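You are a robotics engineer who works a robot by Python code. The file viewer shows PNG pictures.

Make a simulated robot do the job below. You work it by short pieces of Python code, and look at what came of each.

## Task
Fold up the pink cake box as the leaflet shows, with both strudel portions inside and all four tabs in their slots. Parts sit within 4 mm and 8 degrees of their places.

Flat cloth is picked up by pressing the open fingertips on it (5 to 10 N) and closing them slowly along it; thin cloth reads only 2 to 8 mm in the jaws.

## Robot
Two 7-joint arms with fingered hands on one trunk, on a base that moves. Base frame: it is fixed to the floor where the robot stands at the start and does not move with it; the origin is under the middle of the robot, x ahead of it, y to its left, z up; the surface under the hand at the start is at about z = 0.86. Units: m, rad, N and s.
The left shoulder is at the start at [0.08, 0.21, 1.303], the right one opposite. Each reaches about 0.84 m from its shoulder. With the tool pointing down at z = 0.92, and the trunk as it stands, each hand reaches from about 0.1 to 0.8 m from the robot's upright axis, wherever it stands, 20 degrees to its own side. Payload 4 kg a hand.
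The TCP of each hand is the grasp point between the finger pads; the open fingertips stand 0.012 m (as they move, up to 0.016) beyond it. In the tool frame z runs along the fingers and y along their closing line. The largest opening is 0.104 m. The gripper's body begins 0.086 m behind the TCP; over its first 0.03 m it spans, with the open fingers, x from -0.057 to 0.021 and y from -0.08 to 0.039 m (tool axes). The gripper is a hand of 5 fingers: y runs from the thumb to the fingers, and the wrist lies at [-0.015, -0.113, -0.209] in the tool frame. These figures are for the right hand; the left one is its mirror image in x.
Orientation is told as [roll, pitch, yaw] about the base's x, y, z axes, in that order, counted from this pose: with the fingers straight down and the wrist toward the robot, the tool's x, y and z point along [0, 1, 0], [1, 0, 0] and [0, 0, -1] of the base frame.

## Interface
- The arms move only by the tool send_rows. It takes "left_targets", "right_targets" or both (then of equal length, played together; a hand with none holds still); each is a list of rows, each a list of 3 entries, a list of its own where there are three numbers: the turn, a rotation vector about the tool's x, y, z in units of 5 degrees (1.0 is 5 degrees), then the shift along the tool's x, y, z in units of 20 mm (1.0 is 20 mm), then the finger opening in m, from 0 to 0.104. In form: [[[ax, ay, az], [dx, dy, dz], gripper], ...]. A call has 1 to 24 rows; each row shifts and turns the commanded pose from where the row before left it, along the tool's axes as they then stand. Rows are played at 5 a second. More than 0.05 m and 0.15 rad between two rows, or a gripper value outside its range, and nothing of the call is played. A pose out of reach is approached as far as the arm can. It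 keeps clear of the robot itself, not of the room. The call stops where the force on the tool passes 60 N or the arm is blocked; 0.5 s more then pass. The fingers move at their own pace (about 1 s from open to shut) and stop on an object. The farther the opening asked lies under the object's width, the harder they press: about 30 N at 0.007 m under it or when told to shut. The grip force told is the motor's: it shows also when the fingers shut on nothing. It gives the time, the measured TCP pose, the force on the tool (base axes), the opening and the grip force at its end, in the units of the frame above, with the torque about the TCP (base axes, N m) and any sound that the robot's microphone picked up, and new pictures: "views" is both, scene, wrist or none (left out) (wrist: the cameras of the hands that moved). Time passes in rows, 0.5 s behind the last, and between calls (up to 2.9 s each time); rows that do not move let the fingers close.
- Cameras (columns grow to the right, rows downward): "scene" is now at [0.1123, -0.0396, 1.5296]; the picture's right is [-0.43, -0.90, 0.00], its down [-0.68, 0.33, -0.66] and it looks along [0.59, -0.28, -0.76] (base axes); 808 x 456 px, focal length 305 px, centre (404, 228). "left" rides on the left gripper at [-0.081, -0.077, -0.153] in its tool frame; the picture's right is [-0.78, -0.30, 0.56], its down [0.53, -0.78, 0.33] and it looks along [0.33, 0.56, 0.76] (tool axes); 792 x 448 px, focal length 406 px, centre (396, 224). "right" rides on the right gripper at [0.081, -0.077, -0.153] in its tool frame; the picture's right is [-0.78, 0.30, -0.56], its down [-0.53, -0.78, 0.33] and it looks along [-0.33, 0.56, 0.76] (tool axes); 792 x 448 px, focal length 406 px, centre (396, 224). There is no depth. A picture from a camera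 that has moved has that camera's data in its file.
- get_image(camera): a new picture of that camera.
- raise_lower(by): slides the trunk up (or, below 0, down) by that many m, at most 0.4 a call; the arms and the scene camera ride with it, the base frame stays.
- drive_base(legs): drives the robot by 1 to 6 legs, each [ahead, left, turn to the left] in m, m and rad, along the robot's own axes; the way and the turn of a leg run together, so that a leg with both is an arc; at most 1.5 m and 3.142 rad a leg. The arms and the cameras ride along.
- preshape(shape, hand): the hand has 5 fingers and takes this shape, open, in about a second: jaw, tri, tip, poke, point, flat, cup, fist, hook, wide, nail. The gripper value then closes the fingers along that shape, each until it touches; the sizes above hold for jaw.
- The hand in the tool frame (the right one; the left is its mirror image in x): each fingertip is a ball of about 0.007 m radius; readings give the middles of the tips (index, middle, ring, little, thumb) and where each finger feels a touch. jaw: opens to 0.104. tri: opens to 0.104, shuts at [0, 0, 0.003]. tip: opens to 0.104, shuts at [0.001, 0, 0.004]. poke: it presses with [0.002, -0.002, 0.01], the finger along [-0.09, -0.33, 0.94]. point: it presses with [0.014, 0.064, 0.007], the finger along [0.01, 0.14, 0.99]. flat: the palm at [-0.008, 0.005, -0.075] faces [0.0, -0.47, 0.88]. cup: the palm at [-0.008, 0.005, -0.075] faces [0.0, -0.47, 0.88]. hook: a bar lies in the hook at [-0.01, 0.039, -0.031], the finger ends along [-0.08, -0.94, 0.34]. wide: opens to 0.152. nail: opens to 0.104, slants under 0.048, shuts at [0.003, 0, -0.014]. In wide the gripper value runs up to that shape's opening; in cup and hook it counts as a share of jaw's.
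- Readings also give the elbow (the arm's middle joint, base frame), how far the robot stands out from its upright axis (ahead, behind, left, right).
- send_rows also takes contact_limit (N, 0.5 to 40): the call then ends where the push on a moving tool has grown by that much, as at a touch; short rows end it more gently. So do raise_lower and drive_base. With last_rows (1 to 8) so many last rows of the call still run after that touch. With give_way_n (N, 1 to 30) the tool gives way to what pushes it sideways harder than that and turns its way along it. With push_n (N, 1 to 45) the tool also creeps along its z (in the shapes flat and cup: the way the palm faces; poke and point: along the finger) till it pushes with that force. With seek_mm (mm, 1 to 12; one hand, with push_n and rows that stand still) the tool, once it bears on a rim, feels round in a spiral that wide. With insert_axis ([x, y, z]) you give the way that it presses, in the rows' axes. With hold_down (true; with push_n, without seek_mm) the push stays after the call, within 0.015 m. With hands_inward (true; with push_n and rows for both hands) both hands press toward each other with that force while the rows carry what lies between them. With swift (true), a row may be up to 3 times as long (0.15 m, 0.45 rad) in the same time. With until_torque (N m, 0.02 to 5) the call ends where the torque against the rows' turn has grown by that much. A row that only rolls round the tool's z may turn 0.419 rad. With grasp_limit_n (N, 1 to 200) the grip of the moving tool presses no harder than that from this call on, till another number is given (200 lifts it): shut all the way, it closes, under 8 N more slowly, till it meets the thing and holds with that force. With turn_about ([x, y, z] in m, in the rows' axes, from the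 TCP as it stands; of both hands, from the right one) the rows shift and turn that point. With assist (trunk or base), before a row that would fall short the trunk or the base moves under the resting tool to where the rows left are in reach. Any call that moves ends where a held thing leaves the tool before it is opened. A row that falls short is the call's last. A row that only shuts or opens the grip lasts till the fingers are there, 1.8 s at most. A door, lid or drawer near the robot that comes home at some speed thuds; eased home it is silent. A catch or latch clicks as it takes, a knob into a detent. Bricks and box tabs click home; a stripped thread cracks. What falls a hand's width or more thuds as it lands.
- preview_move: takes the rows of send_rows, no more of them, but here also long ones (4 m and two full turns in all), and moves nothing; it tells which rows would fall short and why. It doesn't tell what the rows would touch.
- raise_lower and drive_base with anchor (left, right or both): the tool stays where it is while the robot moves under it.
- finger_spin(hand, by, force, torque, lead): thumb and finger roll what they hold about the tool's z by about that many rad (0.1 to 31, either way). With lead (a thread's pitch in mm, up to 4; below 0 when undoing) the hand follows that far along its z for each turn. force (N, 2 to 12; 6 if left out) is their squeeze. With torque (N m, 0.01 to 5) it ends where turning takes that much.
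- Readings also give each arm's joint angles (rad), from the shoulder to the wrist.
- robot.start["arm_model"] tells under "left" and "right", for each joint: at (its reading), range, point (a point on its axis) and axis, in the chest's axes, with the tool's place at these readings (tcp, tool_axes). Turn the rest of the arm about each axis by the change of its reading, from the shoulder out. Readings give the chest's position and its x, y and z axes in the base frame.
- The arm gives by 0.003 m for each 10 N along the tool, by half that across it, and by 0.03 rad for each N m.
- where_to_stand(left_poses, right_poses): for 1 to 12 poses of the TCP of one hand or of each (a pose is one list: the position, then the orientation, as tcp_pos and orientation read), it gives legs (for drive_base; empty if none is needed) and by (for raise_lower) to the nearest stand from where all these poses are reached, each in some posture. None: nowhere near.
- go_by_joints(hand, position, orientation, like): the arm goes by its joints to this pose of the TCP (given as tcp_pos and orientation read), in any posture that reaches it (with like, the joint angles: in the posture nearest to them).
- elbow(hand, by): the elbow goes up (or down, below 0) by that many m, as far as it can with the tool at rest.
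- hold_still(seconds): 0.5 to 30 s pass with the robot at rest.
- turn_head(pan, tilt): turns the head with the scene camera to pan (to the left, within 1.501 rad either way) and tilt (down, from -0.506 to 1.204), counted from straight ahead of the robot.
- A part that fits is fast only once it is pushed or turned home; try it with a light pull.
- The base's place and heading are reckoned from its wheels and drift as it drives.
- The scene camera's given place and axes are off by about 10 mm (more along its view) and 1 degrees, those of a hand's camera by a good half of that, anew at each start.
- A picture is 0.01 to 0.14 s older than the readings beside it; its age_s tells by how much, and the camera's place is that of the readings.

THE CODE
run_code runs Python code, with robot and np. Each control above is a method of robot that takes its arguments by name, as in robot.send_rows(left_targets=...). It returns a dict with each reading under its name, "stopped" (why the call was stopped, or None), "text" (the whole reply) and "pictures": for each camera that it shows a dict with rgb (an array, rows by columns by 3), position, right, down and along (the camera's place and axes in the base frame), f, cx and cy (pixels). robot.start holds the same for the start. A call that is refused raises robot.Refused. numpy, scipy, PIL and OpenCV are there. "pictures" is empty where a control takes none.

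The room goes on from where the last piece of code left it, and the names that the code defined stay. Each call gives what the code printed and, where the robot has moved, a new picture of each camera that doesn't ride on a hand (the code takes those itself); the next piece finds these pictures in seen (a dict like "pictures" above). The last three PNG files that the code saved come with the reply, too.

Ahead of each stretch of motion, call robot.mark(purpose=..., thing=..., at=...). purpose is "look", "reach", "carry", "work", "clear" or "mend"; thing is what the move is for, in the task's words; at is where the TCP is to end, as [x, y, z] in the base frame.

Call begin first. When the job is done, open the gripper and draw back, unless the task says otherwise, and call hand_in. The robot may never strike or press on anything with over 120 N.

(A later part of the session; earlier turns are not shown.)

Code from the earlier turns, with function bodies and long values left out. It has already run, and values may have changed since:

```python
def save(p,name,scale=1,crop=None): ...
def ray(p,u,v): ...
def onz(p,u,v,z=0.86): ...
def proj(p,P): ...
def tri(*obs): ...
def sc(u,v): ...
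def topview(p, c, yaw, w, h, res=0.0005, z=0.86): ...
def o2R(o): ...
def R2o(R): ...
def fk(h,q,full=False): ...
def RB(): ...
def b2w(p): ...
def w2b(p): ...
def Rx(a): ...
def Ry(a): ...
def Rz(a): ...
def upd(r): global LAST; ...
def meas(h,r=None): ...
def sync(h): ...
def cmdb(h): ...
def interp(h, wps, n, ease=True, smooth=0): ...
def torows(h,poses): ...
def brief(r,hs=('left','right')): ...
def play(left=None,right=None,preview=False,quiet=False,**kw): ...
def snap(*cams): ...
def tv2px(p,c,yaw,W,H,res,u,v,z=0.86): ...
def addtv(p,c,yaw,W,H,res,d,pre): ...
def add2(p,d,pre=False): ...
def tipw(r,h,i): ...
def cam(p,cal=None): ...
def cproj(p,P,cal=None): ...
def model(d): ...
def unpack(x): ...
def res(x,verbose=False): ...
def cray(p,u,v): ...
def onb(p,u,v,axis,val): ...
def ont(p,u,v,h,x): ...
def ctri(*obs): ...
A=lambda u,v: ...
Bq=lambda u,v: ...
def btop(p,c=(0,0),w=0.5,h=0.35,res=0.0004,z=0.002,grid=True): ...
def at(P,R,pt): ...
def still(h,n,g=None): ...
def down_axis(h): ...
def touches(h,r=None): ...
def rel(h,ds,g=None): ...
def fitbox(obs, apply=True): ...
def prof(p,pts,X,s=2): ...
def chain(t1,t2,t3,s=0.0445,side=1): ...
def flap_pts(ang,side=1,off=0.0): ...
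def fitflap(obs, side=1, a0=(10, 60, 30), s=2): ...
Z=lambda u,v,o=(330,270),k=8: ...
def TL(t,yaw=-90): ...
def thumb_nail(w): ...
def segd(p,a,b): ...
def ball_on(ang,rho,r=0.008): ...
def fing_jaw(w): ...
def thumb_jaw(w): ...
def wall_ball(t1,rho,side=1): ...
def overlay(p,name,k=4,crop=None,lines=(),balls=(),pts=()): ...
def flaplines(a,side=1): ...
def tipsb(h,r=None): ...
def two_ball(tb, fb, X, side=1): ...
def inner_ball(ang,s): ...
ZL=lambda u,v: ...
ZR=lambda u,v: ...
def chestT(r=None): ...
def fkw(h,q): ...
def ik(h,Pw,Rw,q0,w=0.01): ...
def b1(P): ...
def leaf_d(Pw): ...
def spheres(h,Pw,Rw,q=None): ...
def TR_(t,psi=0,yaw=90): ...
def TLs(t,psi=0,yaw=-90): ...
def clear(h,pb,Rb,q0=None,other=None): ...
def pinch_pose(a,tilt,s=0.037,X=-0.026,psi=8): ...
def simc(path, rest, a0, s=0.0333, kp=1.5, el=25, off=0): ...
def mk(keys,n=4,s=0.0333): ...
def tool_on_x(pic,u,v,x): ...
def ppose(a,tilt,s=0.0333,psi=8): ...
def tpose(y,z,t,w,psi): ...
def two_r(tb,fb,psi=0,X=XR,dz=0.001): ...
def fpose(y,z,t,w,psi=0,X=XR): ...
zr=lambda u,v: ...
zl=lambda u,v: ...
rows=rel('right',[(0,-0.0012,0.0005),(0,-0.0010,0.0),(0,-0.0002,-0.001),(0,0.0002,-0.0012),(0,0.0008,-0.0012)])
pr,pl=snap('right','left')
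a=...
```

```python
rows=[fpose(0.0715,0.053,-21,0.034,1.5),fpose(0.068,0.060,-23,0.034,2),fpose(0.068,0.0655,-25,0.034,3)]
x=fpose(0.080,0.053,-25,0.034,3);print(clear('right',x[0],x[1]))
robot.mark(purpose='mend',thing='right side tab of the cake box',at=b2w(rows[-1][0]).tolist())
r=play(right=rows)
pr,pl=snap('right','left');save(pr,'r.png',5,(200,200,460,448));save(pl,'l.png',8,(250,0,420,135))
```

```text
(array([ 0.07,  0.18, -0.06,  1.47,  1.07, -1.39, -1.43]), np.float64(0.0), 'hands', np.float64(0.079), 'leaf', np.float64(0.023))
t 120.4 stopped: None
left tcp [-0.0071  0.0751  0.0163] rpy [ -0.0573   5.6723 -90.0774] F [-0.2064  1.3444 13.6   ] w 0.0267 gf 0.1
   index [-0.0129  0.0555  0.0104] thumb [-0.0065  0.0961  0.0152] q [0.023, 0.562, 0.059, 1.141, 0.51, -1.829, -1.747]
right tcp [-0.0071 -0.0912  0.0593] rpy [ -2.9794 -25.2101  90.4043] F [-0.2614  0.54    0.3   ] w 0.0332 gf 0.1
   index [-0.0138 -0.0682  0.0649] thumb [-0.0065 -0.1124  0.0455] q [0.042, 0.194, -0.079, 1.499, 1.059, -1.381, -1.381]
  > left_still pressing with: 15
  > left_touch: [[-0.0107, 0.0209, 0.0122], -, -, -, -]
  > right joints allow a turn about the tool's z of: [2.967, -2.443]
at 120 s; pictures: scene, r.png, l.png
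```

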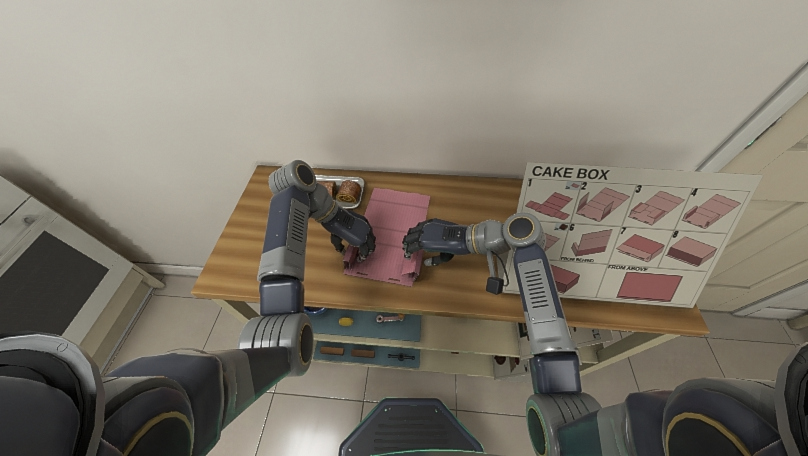

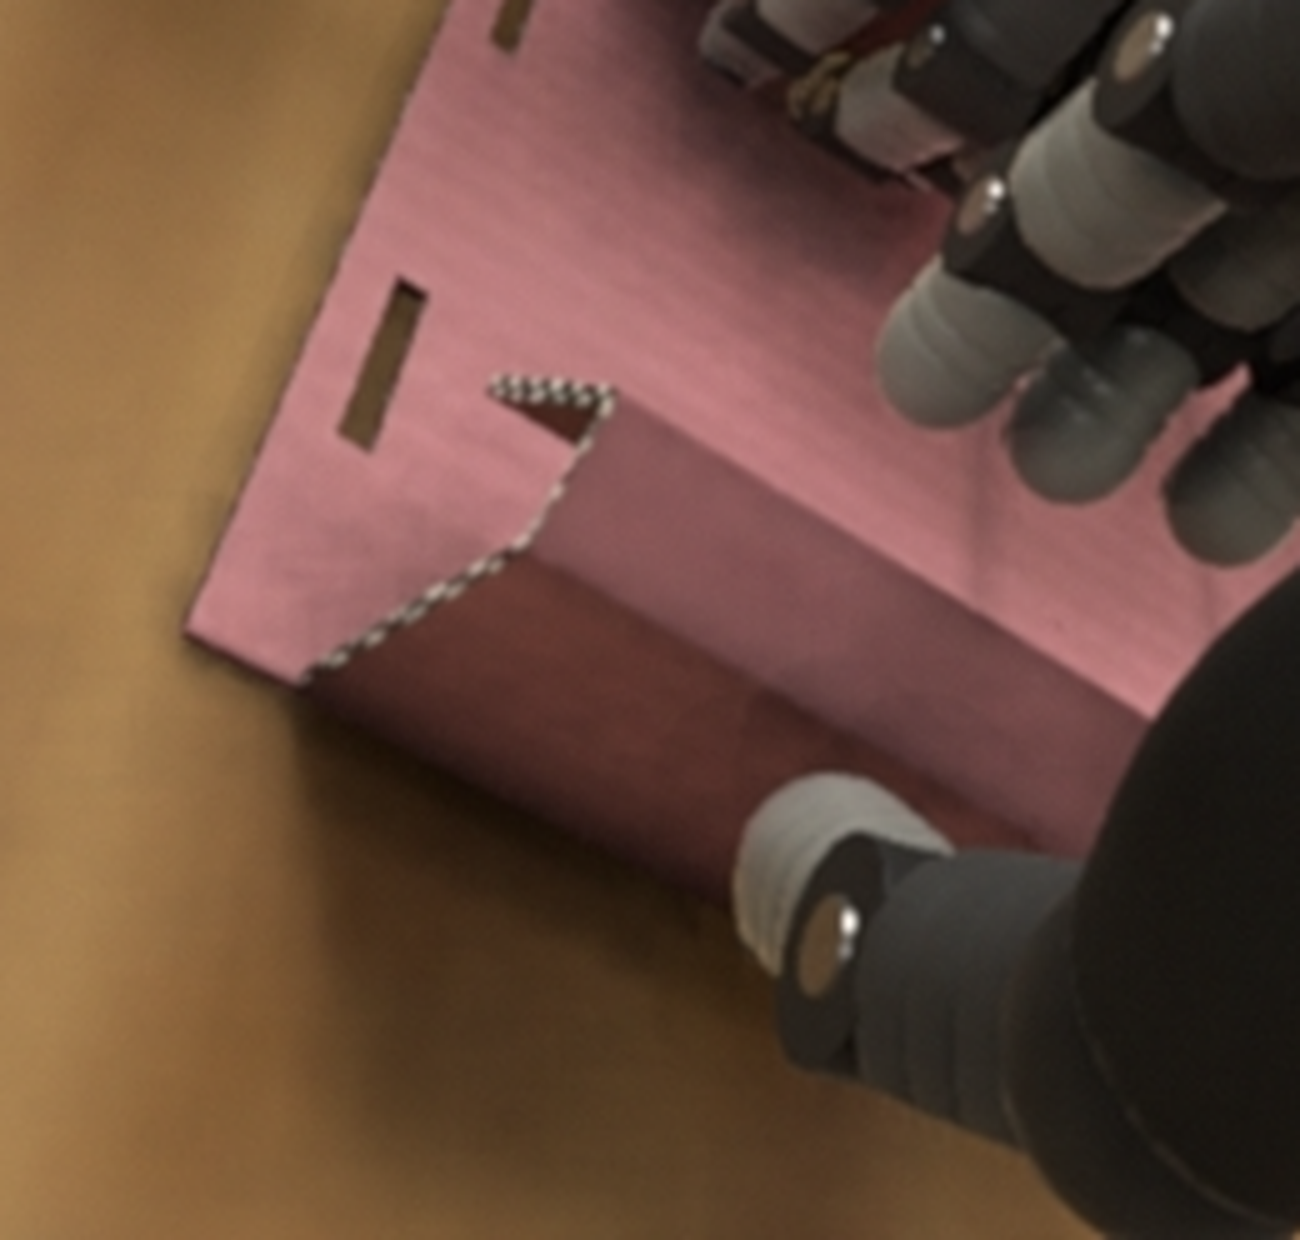

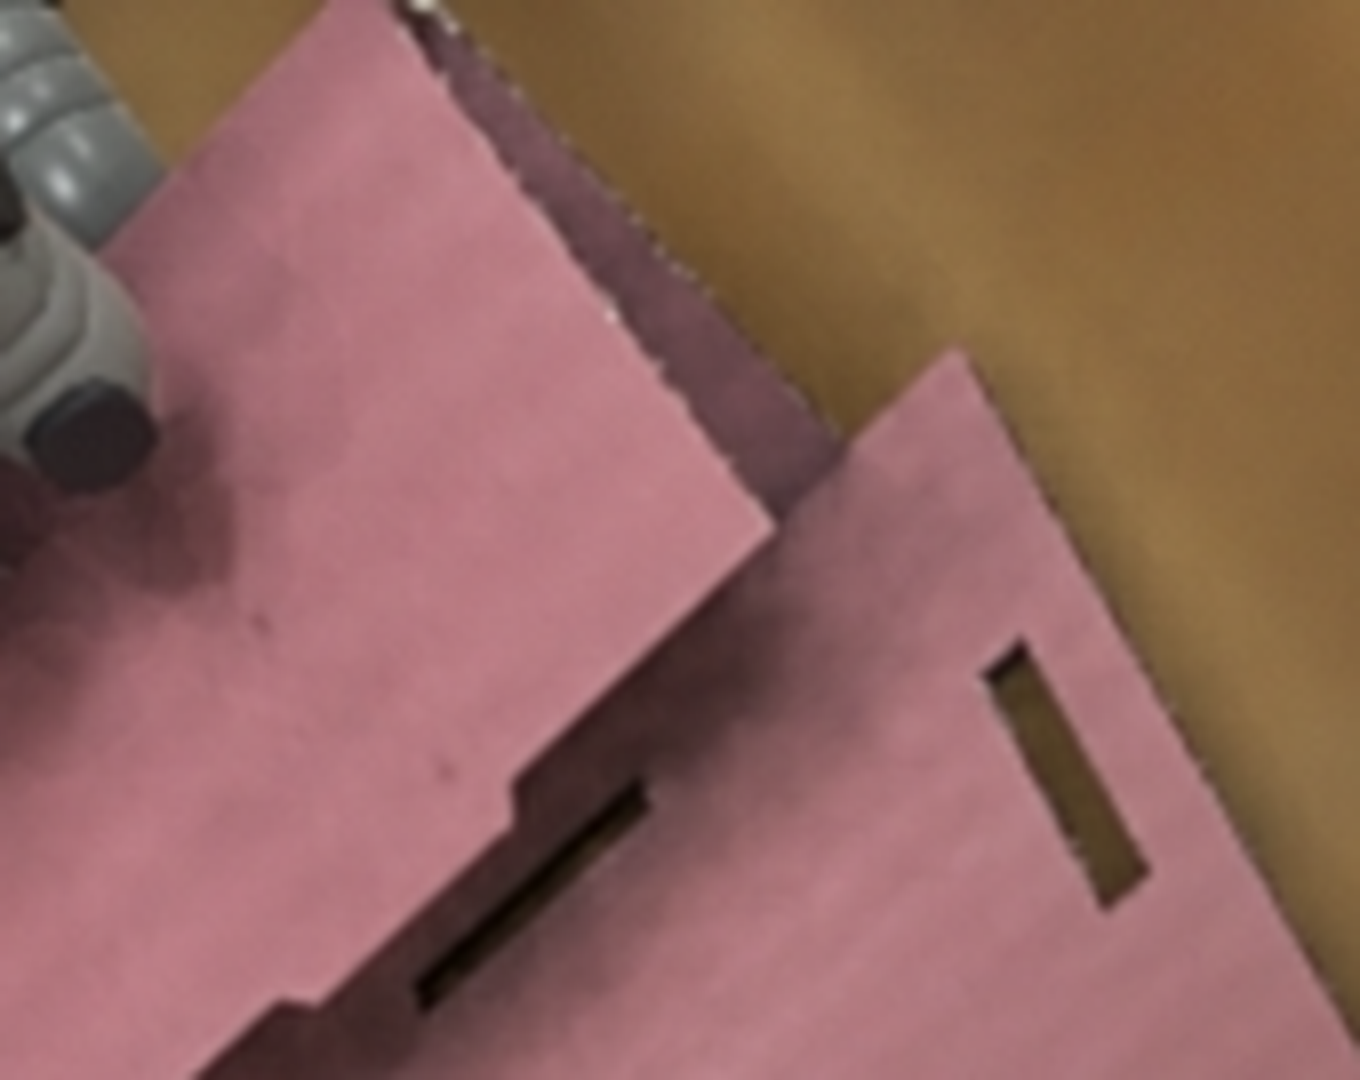

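```python
a=fitflap([(pr,[('FR',*zr(183,628)),('RRF',*zr(303,682)),('SFR',*zr(383,364)),('c2f',*zr(523,543)),('c3f',*zr(607,398)),('ef',*zr(492,385))]),
           (pl,[('FR',*zl(955,343)),('RRF',*zl(848,448)),('SFR',*zl(1064,775)),('c2f',*zl(420,0)),('ef',*zl(776,525))])],-1,(74,63,98))
for s in [(76,75),(79,85),(80,88),(81,88),(83,86),(85,85),(87,84),(88,86),(90,90)]:
    c=chain(*s,a[2],s=0.0465);print(s,c[2].round(4),c[3].round(4))
print(cmdb('right')[0],meas('right')[0],tipsb('right'))
```

```text
angles [74.3 56.7 96.6] +- [0.6 2.  1.9] cost 22.6 shifts [array([-0.0011,  0.002 ,  0.0006]), array([0.0011, 0.002 , 0.003 ])]
[[-0.084, 0.001], [-0.096, 0.0438], [-0.0864, 0.0549], [-0.0563, 0.0221]]
(76, 75) [0.0819 0.0513] [0.0642 0.0083]
(79, 85) [0.0784 0.0487] [0.0707 0.0029]
(80, 88) [0.0773 0.0479] [0.0729 0.0016]
(81, 88) [0.0765 0.0478] [0.0729 0.0014]
(83, 86) [0.075 0.048] [0.0714 0.0016]
(85, 85) [0.0734 0.0479] [0.0706 0.0015]
(87, 84) [0.0718 0.0477] [0.0698 0.0013]
(88, 86) [0.0709 0.047 ] [0.0714 0.0005]
(90, 90) [0.0693 0.0455] [ 0.0746 -0.0007]
[-0.0092 -0.0914  0.059 ] [-0.0071 -0.0912  0.0593] [array([-0.0138, -0.0682,  0.0649]), array([ 0.0039, -0.0682,  0.0652]), array([ 0.0211, -0.0689,  0.0713]), array([ 0.0337, -0.0734,  0.0832]), array([-0.0065, -0.1124,  0.0455])]
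at 120 s; pictures: none, as the robot has not moved
```

```python
rows=[fpose(y,z,-25,0.034,ps_) for y,z,ps_ in [(0.078,0.0665,3),(0.0868,0.0655,3),(0.0878,0.0615,3),(0.0858,0.0588,2.5),(0.0834,0.0565,2),(0.0808,0.0545,2),(0.0788,0.0530,1.5),(0.0770,0.0526,1.5)]]
robot.mark(purpose='work',thing='right side tab of the cake box',at=b2w(rows[-1][0]).tolist())
r=play(right=rows,contact_limit=11)
print(touches('right'))
pr,pl=snap('right','left');save(pr,'r.png',5,(200,200,460,448));save(pl,'l.png',8,(250,0,420,135))
```

```text
t 122.7 stopped: None
left tcp [-0.0075  0.075   0.0164] rpy [ -0.0573   5.6723 -90.0774] F [-0.8365  1.0394 15.9   ] w 0.0264 gf 0.0
   index [-0.0133  0.0554  0.0105] thumb [-0.0069  0.0961  0.0153] q [0.023, 0.562, 0.059, 1.14, 0.51, -1.831, -1.747]
right tcp [-0.0096 -0.0991  0.0468] rpy [ -1.4897 -25.2101  90.2324] F [0.1393 0.4007 0.2   ] w 0.0349 gf 0.0
   index [-0.0157 -0.0756  0.0529] thumb [-0.0091 -0.1203  0.033 ] q [0.061, 0.195, -0.066, 1.454, 1.075, -1.405, -1.419]
  > left_still pressing with: 15
  > left_touch: [[-0.0101, 0.0208, 0.0126], -, -, -, -]
  > right joints allow a turn about the tool's z of: [3.142, -2.269]
(None, None)
at 123 s; pictures: scene, r.png, l.png
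```

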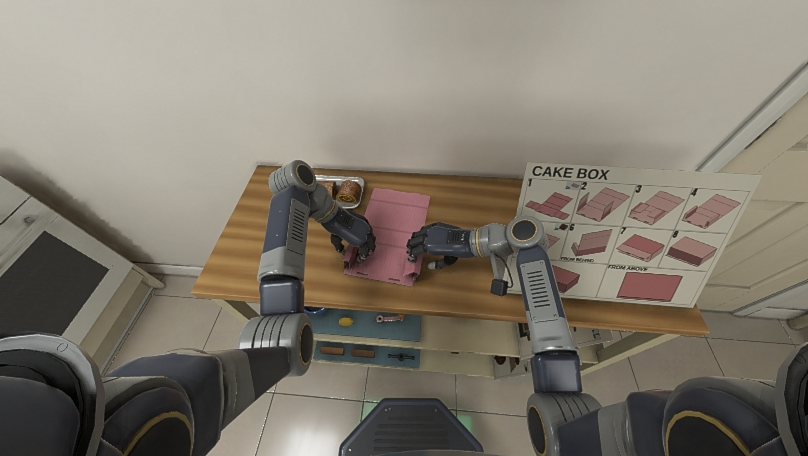

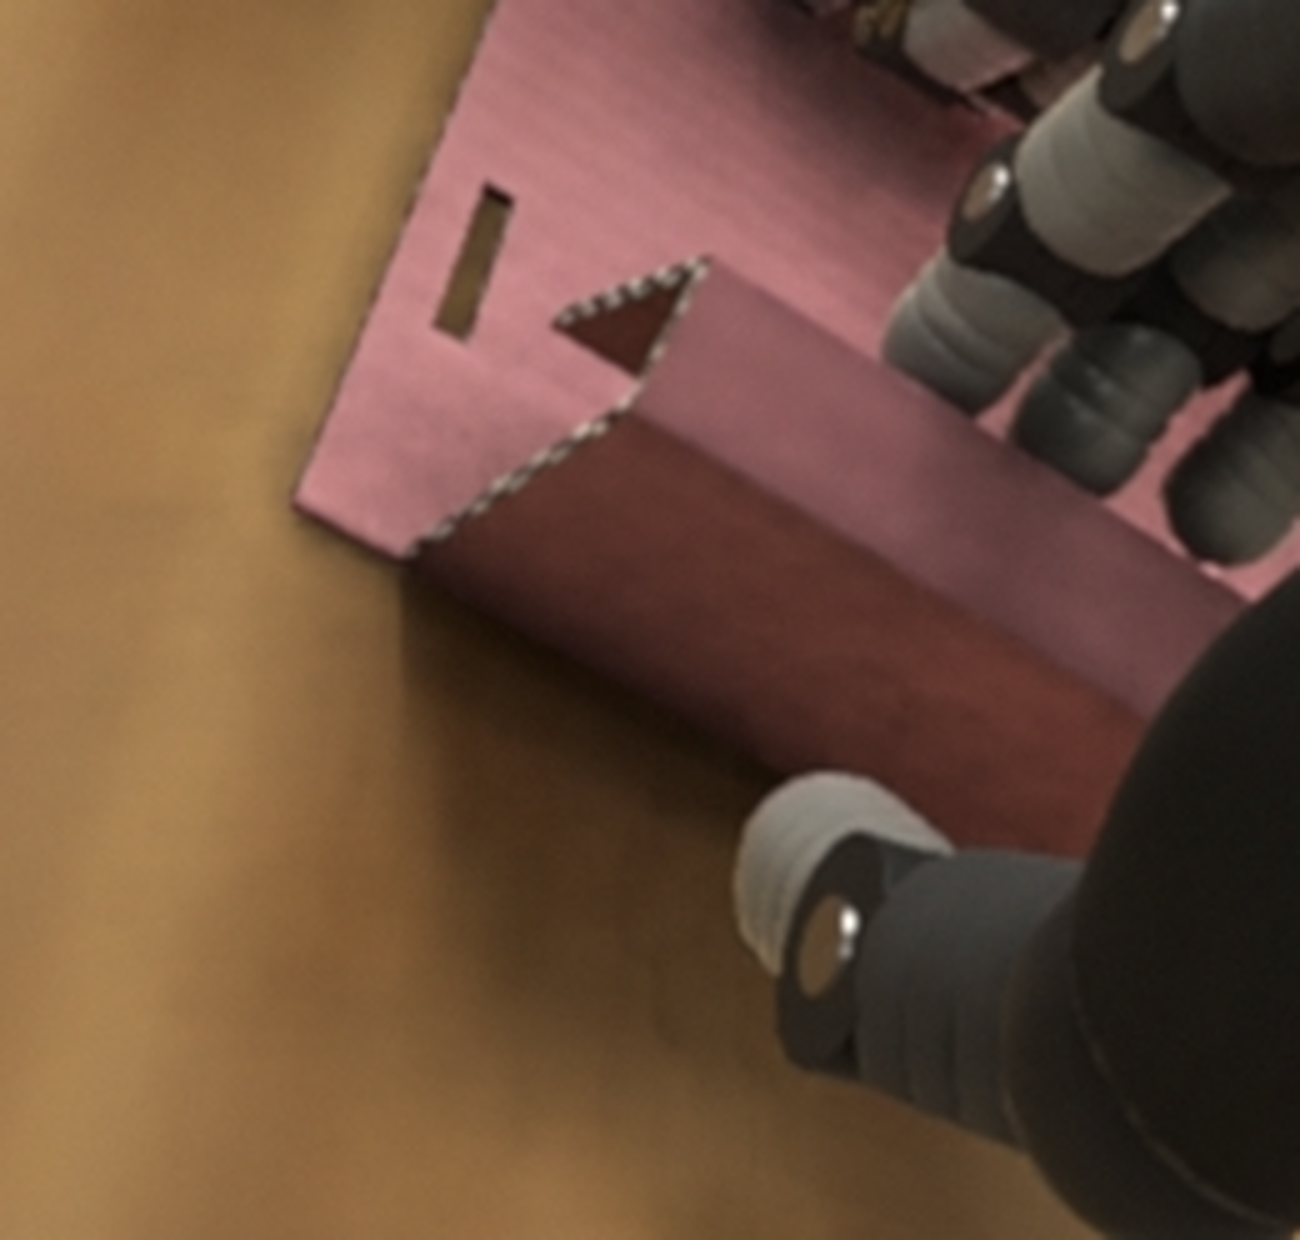

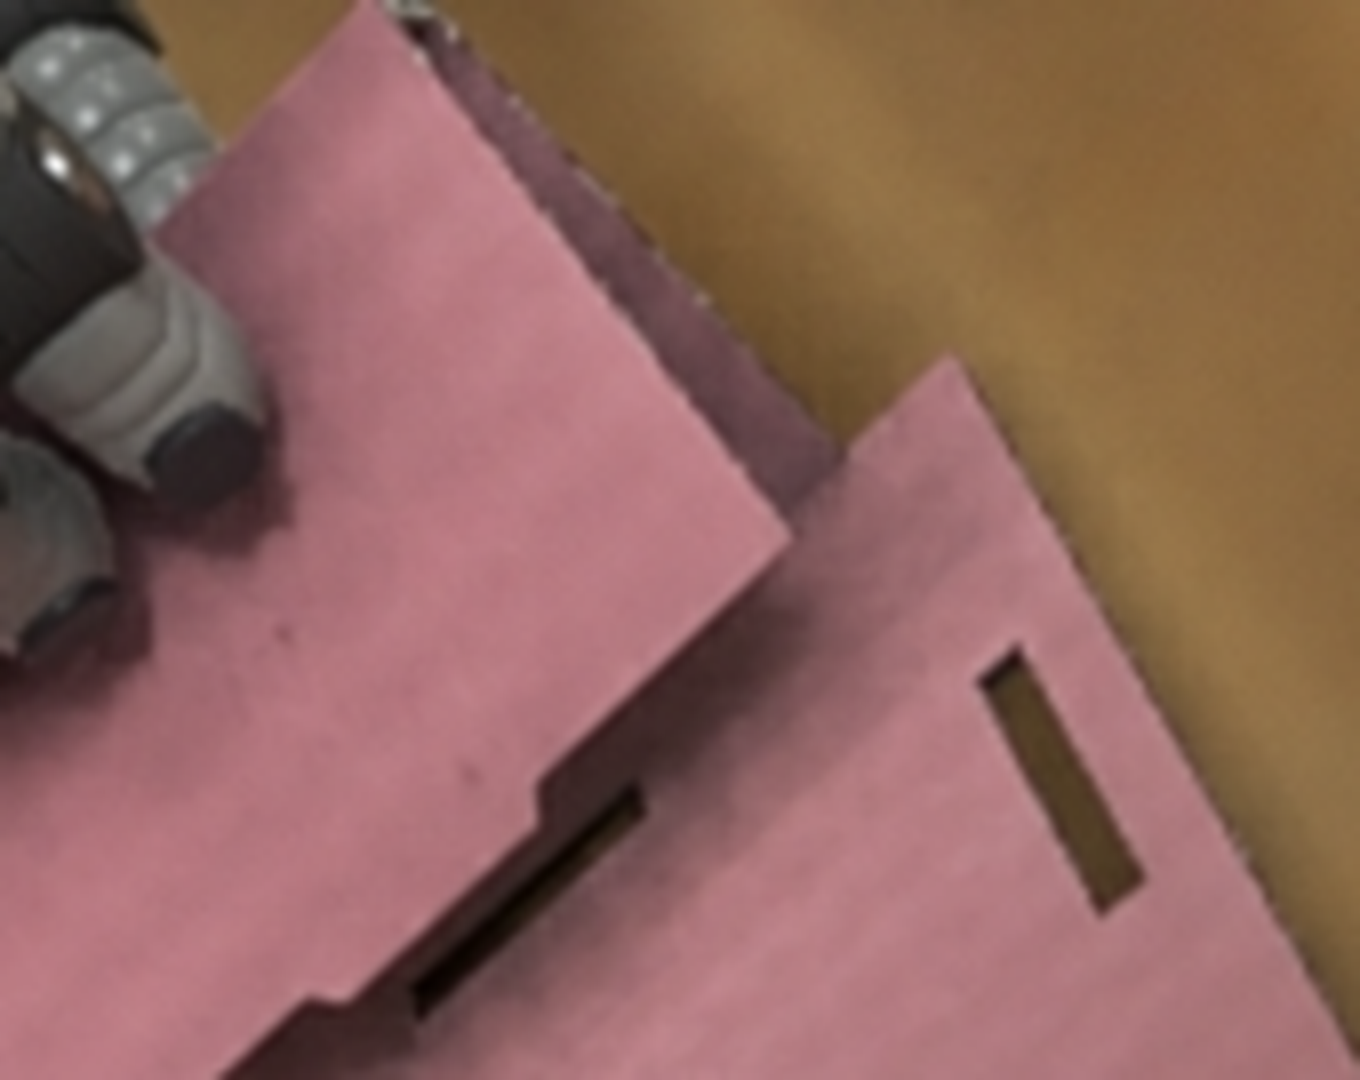

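```python
X2=-0.005
for y,z in [(0.082,0.065),(0.080,0.058),(0.070,0.052)]:
    x=fpose(y,z,-32,0.011,5,X2);print(clear('right',x[0],x[1]))
rows=[fpose(0.075,0.060,-26.5,0.030,2.5,-0.008),fpose(0.076,0.066,-28.5,0.022,3.5,-0.007),fpose(0.080,0.0675,-30.5,0.015,4.5,-0.006),fpose(0.0825,0.0665,-32,0.011,5,X2)]
robot.mark(purpose='mend',thing='right side tab of the cake box',at=b2w(rows[-1][0]).tolist())
r=play(right=rows)
print(tipsb('right'))
pr,pl=snap('right','left');save(pr,'r.png',5,(200,200,460,448));save(pl,'l.png',8,(250,0,420,135))
```

```text
(array([ 0.07,  0.16, -0.04,  1.46,  1.19, -1.35, -1.5 ]), np.float64(0.0), 'hands', np.float64(0.083), 'leaf', np.float64(0.022))
(array([ 0.06,  0.16, -0.04,  1.44,  1.2 , -1.34, -1.52]), np.float64(0.0), 'hands', np.float64(0.08), 'leaf', np.float64(0.018))
(array([ 0.04,  0.16, -0.06,  1.42,  1.2 , -1.3 , -1.53]), np.float64(0.0), 'hands', np.float64(0.07), 'leaf', np.float64(0.013))
t 123.9 stopped: None
left tcp [-0.0071  0.0751  0.0159] rpy [ -0.0573   5.6723 -90.0774] F [ 0.8272  1.7337 14.2   ] w 0.0277 gf 0.1
   index [-0.0129  0.0555  0.01  ] thumb [-0.0065  0.0961  0.0148] q [0.023, 0.56, 0.059, 1.14, 0.51, -1.827, -1.747]
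right tcp [-0.0041 -0.0953  0.0628] rpy [ -5.042  -31.9137  90.1751] F [ 0.1743 -0.36   -0.8   ] w 0.0151 gf 1.4
   index [-0.0091 -0.0809  0.0659] thumb [-0.0037 -0.1072  0.0514] q [0.068, 0.157, -0.04, 1.475, 1.189, -1.361, -1.503]
  > left_still pressing with: 15
  > left_touch: [[-0.01, 0.0206, 0.0108], -, -, -, -]
  > right joints allow a turn about the tool's z of: [3.665, -2.618]
[array([-0.0091, -0.0809,  0.0659]), array([ 0.0076, -0.0822,  0.0675]), array([ 0.0238, -0.0854,  0.0717]), array([ 0.0373, -0.0906,  0.0828]), array([-0.0037, -0.1072,  0.0514])]
at 124 s; pictures: scene, r.png, l.png
```

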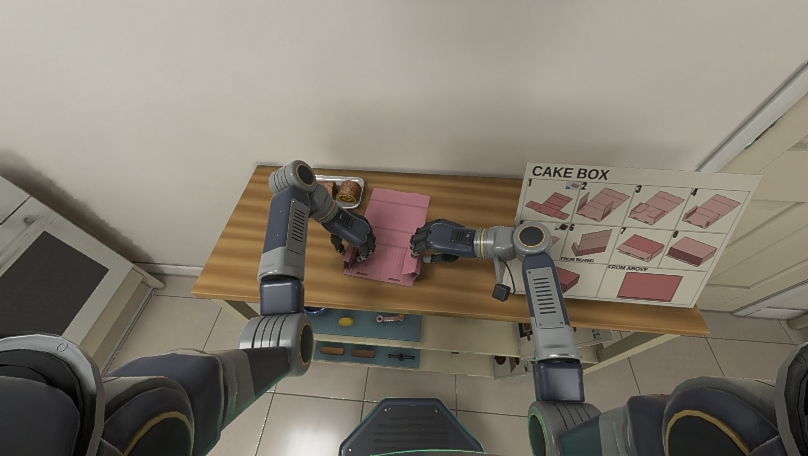

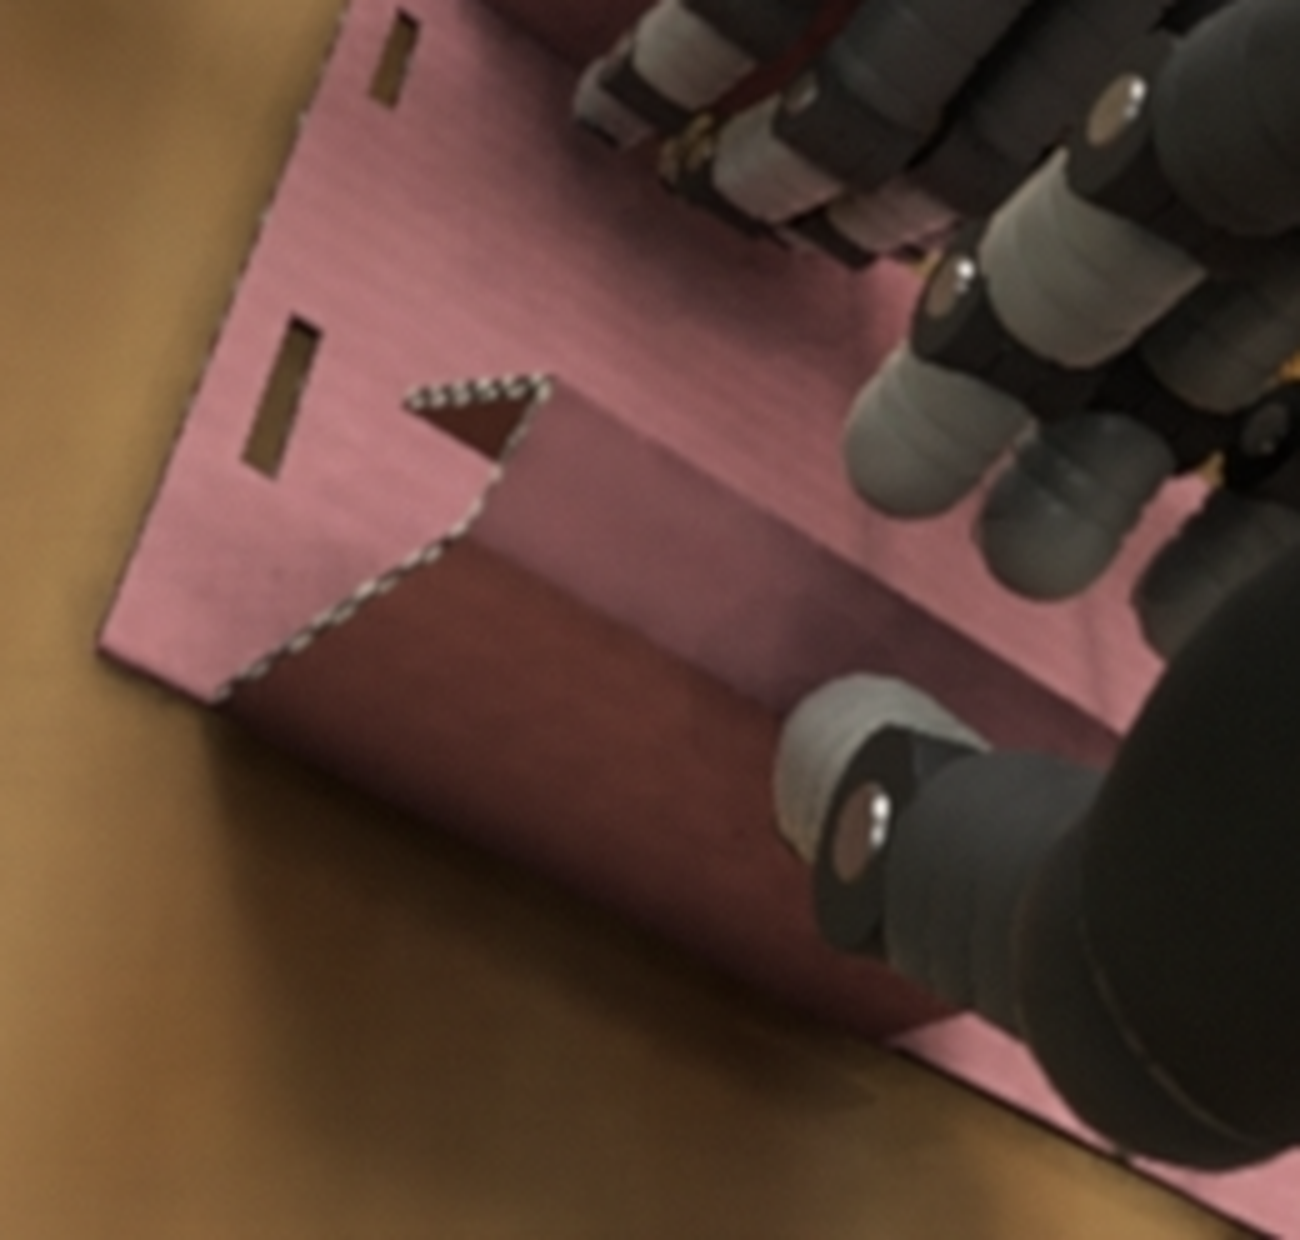

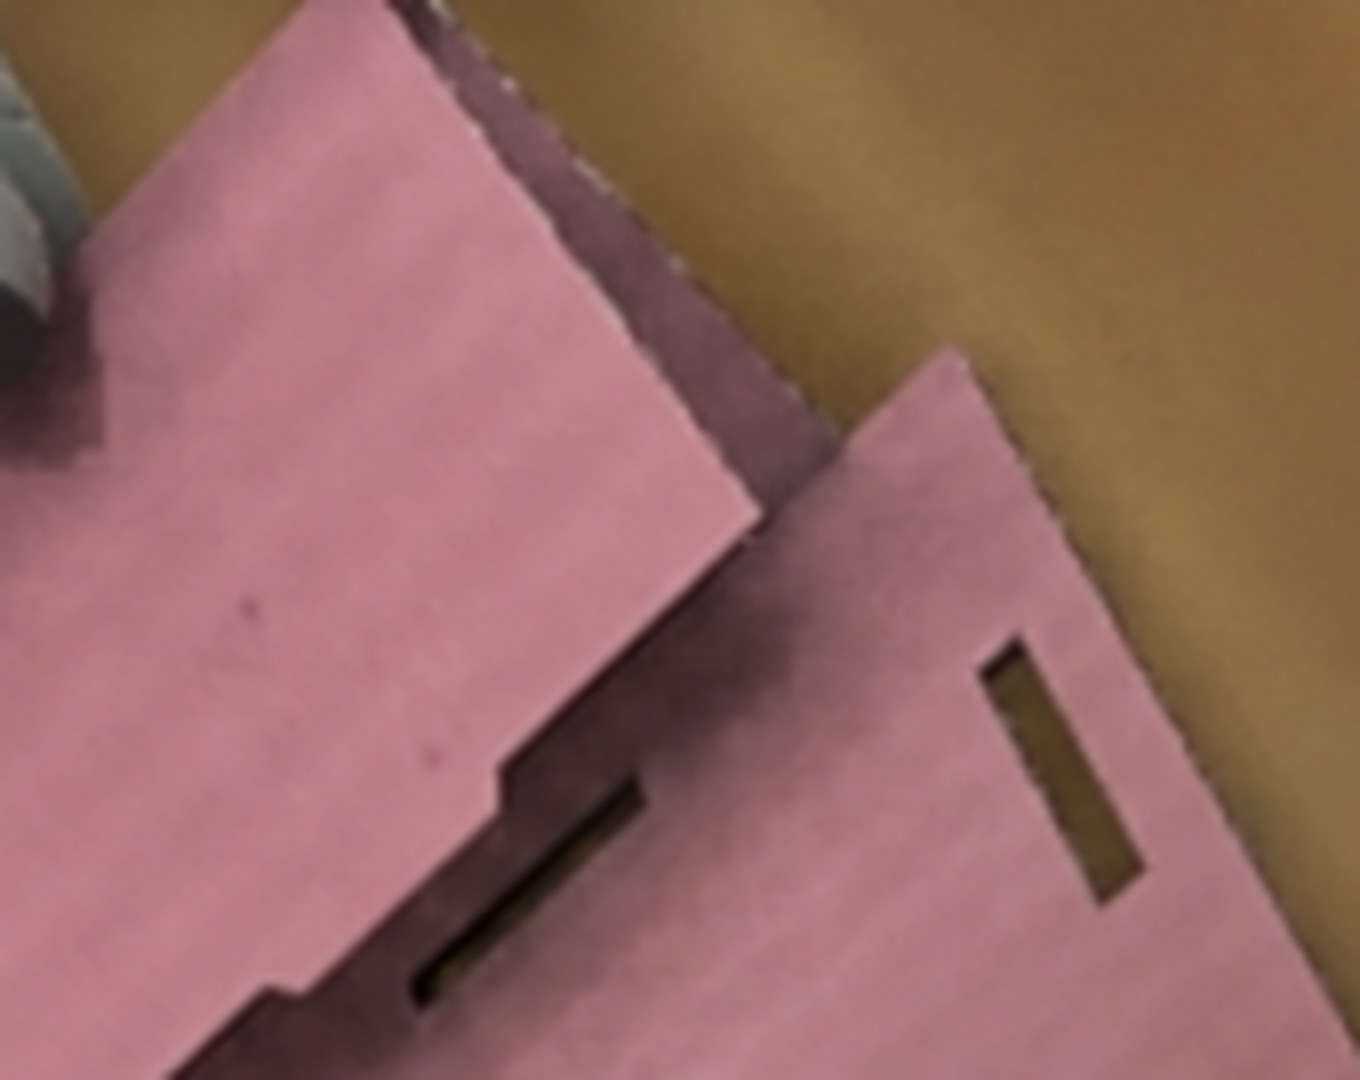

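```python
a=fitflap([(pr,[('FR',*zr(95,645)),('RRF',*zr(215,697)),('SFR',*zr(284,396)),('SFL',*zr(395,58)),('c2f',*zr(468,525)),('c3f',*zr(548,382)),('ef',*zr(405,403))]),
           (pl,[('FR',*zl(953,342)),('RRF',*zl(845,445)),('SFR',*zl(1061,770)),('ef',*zl(766,510))])],-1,(74,60,97))
r=upd(robot.hold_still(seconds=0.5));print(r['right_width'],tipsb('right'),cmdb('right')[0],meas('right')[0])
```

```text
angles [73.3 54.5 99.2] +- [0.6 2.2 2.1] cost 15.6 shifts [array([-0.0023,  0.0011,  0.0005]), array([ 0.0011, -0.0009,  0.0008])]
[[-0.084, 0.001], [-0.0968, 0.0436], [-0.0877, 0.0552], [-0.0574, 0.0226]]
0.013 [array([-0.0103, -0.0835,  0.0656]), array([ 0.0072, -0.0836,  0.0669]), array([ 0.0235, -0.0851,  0.0716]), array([ 0.037 , -0.0903,  0.0828]), array([-0.0042, -0.1028,  0.0554])] [-0.0053 -0.0952  0.0633] [-0.0044 -0.095   0.0628]
at 124 s; pictures: scene
```

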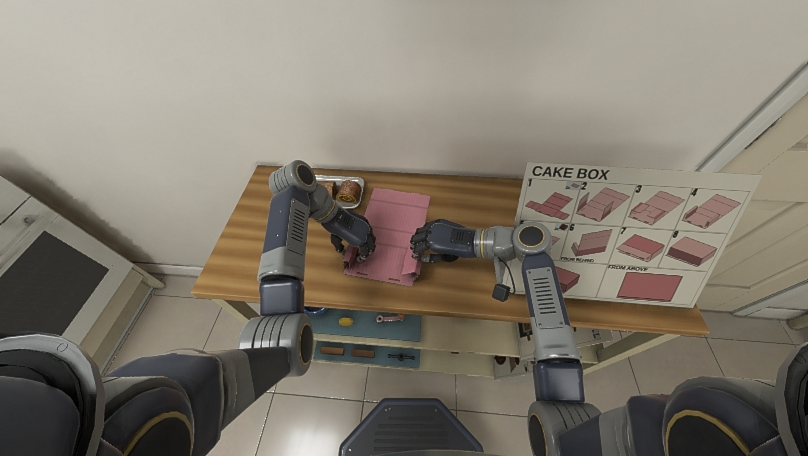

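```python
x=fpose(0.070,0.052,-34,0.010,7,X2);print(clear('right',x[0],x[1]))
rows=[fpose(0.0845,0.067,-32.5,0.006,5.5,X2),fpose(0.086,0.067,-33,0.006,6,X2),fpose(0.0865,0.0665,-33.5,0.010,6.5,X2),fpose(0.087,0.0655,-34,0.010,7,X2)]
r=play(right=rows)
print(tipsb('right'));print(np.array(r['right_fingertips']))
```

```text
(array([ 0.04,  0.14, -0.05,  1.42,  1.24, -1.27, -1.58]), np.float64(0.0), 'hands', np.float64(0.072), 'leaf', np.float64(0.016))
t 125.7 stopped: None
left tcp [-0.0076  0.0749  0.0163] rpy [ -0.0573   5.6723 -90.0774] F [-0.7     1.2165 16.2   ] w 0.0266 gf 0.1
   index [-0.0134  0.0553  0.0104] thumb [-0.0069  0.0959  0.0152] q [0.023, 0.562, 0.059, 1.14, 0.51, -1.829, -1.747]
right tcp [-0.0045 -0.0986  0.0606] rpy [ -7.162  -33.9191  90.5761] F [ 0.5836  0.1714 -0.1   ] w 0.0099 gf 0.1
   index [-0.0094 -0.0866  0.063 ] thumb [-0.0037 -0.108   0.051 ] q [0.077, 0.129, -0.028, 1.473, 1.232, -1.342, -1.569]
  > left_still pressing with: 15
  > left_touch: [[-0.0096, 0.0212, 0.0125], -, -, -, -]
  > right joints allow a turn about the tool's z of: [3.665, -2.793]
[array([-0.0094, -0.0866,  0.063 ]), array([ 0.0068, -0.0873,  0.0646]), array([ 0.0232, -0.0894,  0.0707]), array([ 0.0363, -0.0952,  0.082 ]), array([-0.0037, -0.108 ,  0.051 ])]
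[[ 0.0054  0.0113  0.0041]
 [-0.0109  0.0115  0.0043]
 [-0.028   0.013   0.0001]
 [-0.0425  0.0144 -0.0109]
 [-0.0003 -0.0132  0.0028]]
at 126 s; pictures: scene
```

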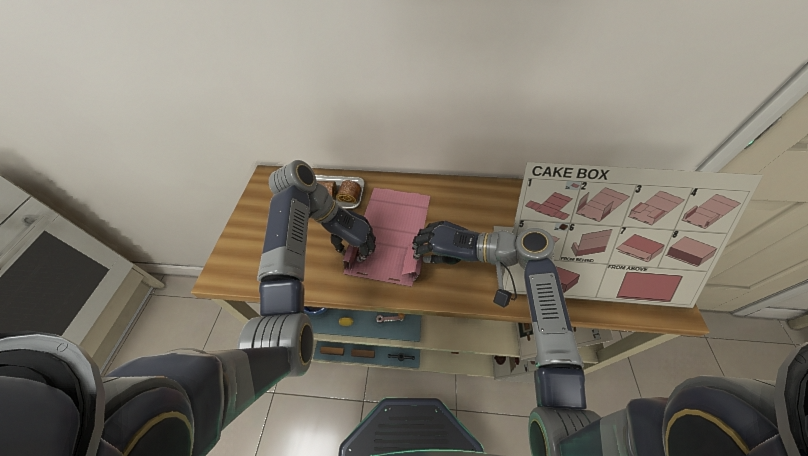

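```python
p,R=cmdb('right');i0=tipsb('right')[0]
def idx(y,z,extra): return (p+np.array([0,-y-i0[1],z-i0[2]-extra]),R,0.010)
rows=[idx(0.0874,0.0612,0),idx(0.0862,0.0592,0.0005),idx(0.0847,0.0572,0.0008),idx(0.083,0.0554,0.001),idx(0.081,0.0546,0.001),idx(0.079,0.0542,0.001),idx(0.077,0.054,0.001)]
robot.mark(purpose='work',thing='right side tab of the cake box',at=b2w(rows[-1][0]).tolist())
r=play(right=rows,contact_limit=12)
print(touches('right'))
pr,pl=snap('right','left');save(pr,'r.png',5,(200,200,460,448));save(pl,'l.png',8,(250,0,420,135))
```

```text
t 127.6 stopped: None
left tcp [-0.0072  0.0751  0.0162] rpy [ -0.0573   5.6723 -90.0774] F [-0.0728  1.298  15.    ] w 0.0271 gf 0.0
   index [-0.013   0.0555  0.0103] thumb [-0.0066  0.0961  0.0151] q [0.023, 0.562, 0.059, 1.14, 0.51, -1.829, -1.749]
right tcp [-0.0054 -0.0905  0.053 ] rpy [ -7.162  -34.1483  90.5761] F [-0.5515 -1.1558  3.    ] w 0.0112 gf 0.0
   index [-0.0108 -0.0774  0.056 ] thumb [-0.0043 -0.0998  0.0423] q [0.059, 0.129, -0.038, 1.442, 1.239, -1.304, -1.59]
  > left_still pressing with: 15
  > left_touch: [[-0.0094, 0.0208, 0.0121], -, -, -, -]
  > right_touch: [[0.0058, 0.0078, 0.0061], [-0.0098, 0.008, 0.0084], -, -, [-0.0003, -0.0086, 0.0055]]
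  > right joints allow a turn about the tool's z of: [3.84, -2.793]
([[0.0058, 0.0078, 0.0061], [-0.0098, 0.008, 0.0084], None, None, [-0.0003, -0.0086, 0.0055]], [array([-0.0105, -0.0803,  0.0518]), array([ 0.0053, -0.0798,  0.0516]), None, None, array([-0.0044, -0.0945,  0.0437])])
at 128 s; pictures: scene, r.png, l.png
```

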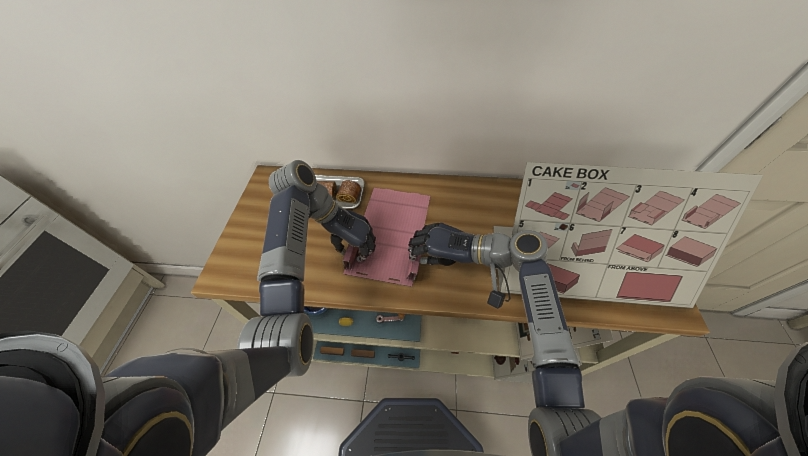

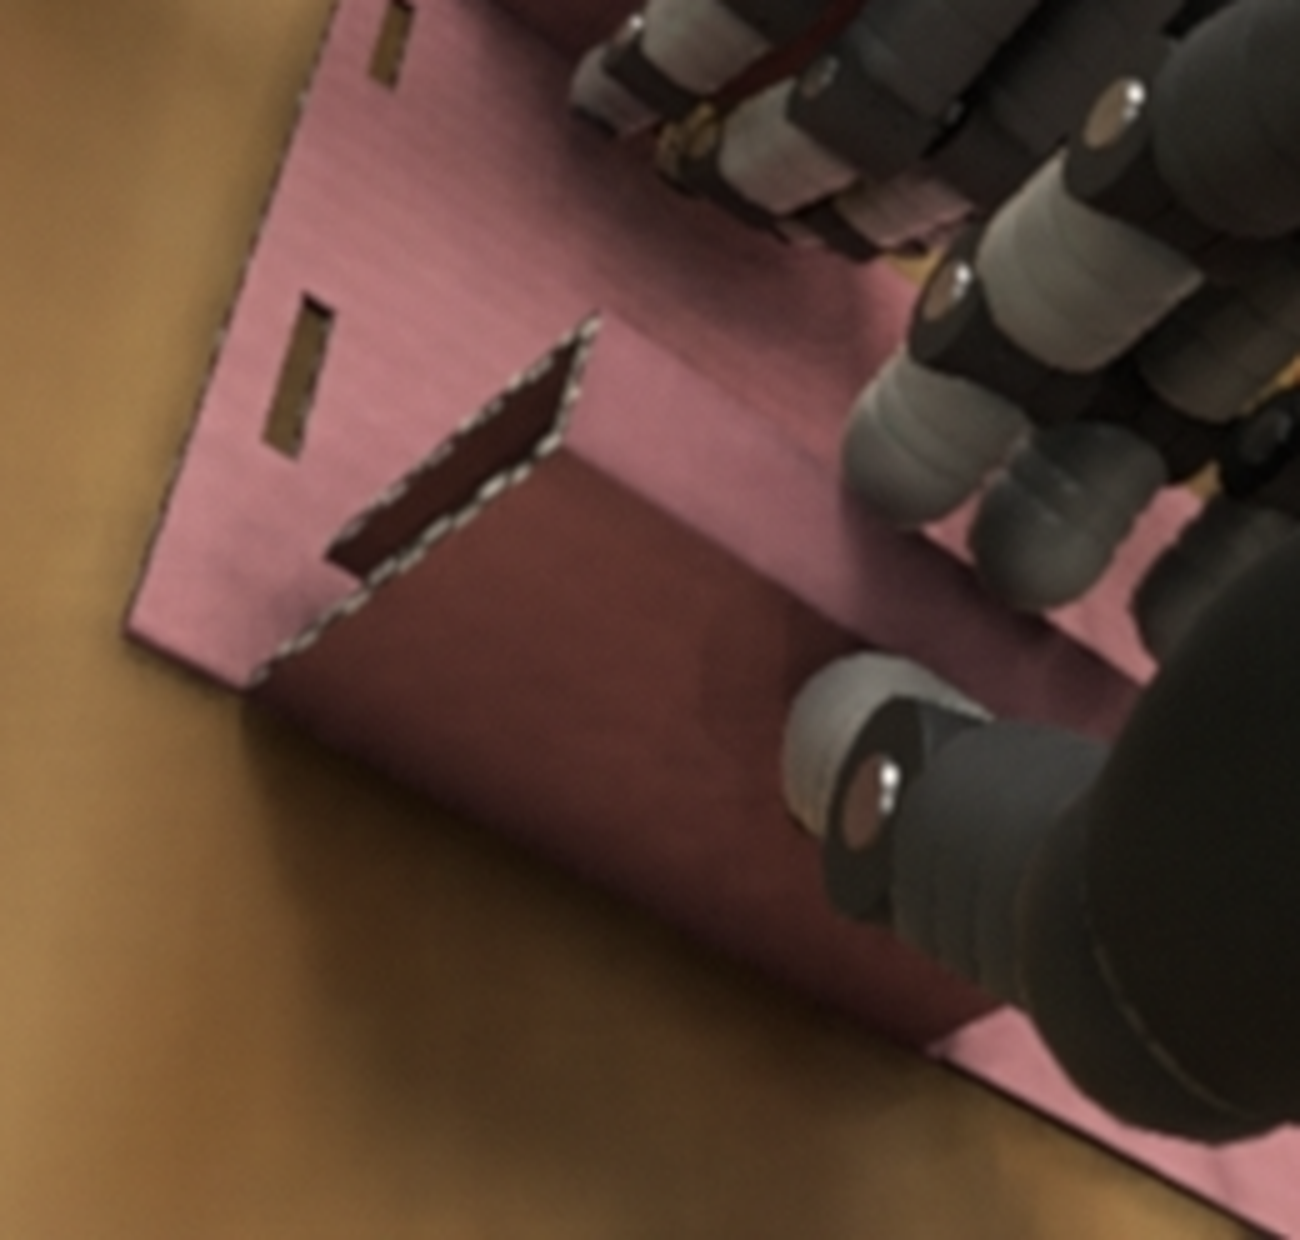

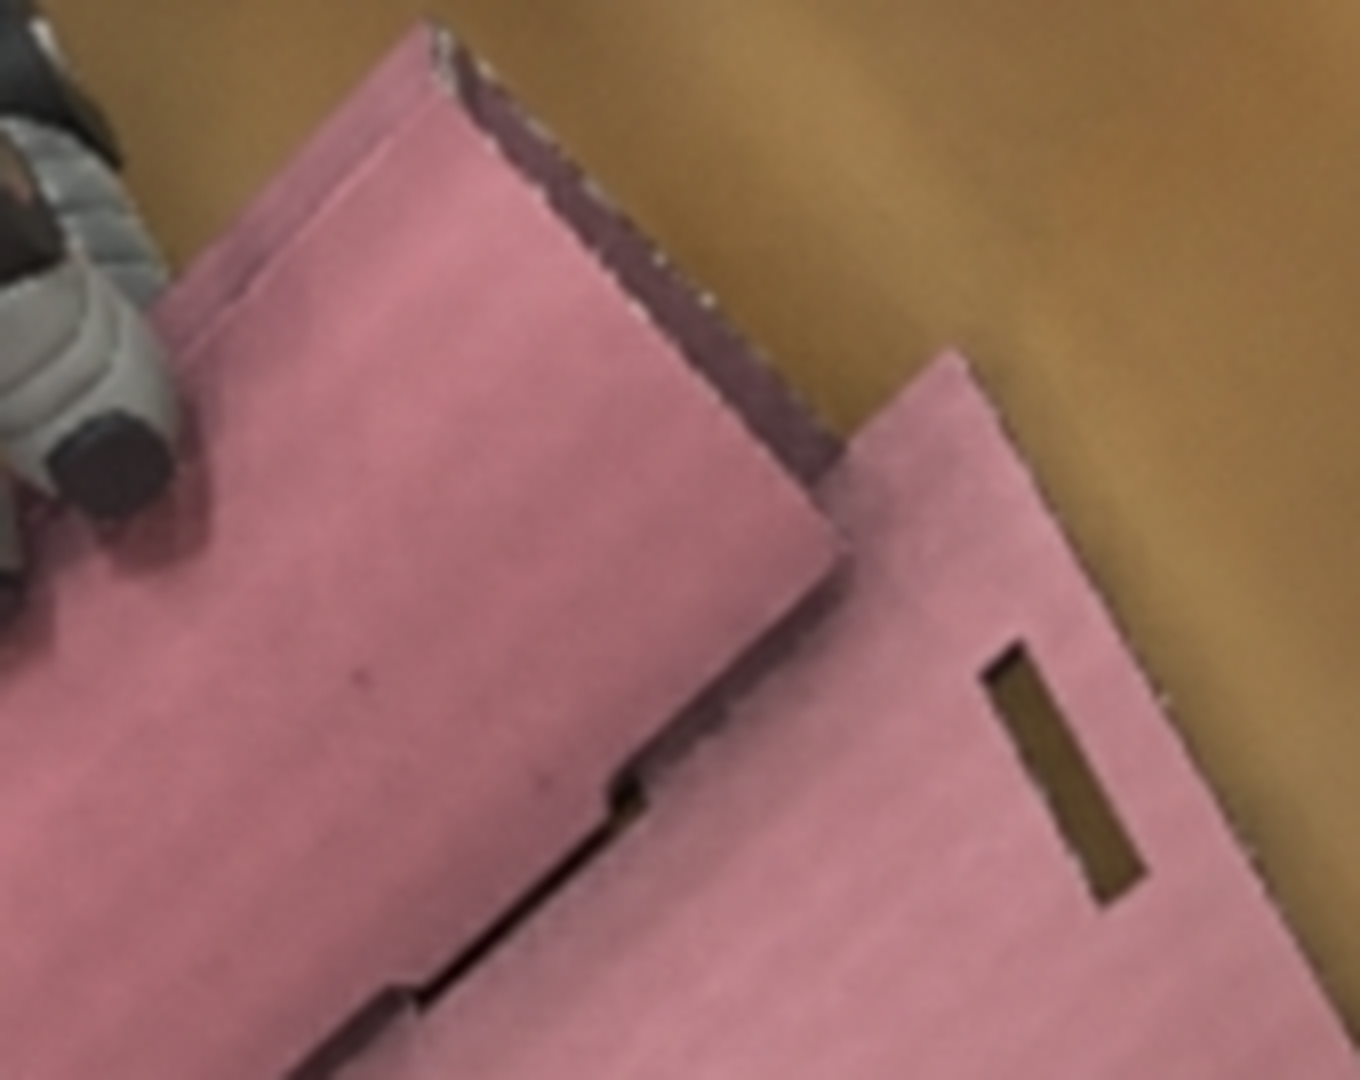

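```python
a=fitflap([(pr,[('FR',*zr(122,628)),('RRF',*zr(247,685)),('SFR',*zr(298,376)),('SFL',*zr(393,42)),('c2f',*zr(555,440)),('c3f',*zr(597,318)),('ef',*zr(326,552))]),
           (pl,[('FR',*zl(954,345)),('RRF',*zl(846,448)),('SFR',*zl(1062,773)),('c2f',*zl(438,28)),('c3f',*zl(447,85)),('ef',*zl(848,545))])],-1,(80,80,97))
print(chain(*a,s=0.0465,side=-1)[-1])
```

```text
angles [79.9 80.  97.7] +- [0.6 1.3 1.3] cost 16.2 shifts [array([-0.0026, -0.0001,  0.0017]), array([0.0009, 0.0002, 0.0018])]
[[-0.084, 0.001], [-0.0918, 0.0448], [-0.078, 0.0499], [-0.0684, 0.0064]]
[-0.068   0.0044]
at 128 s; pictures: none, as the robot has not moved
```

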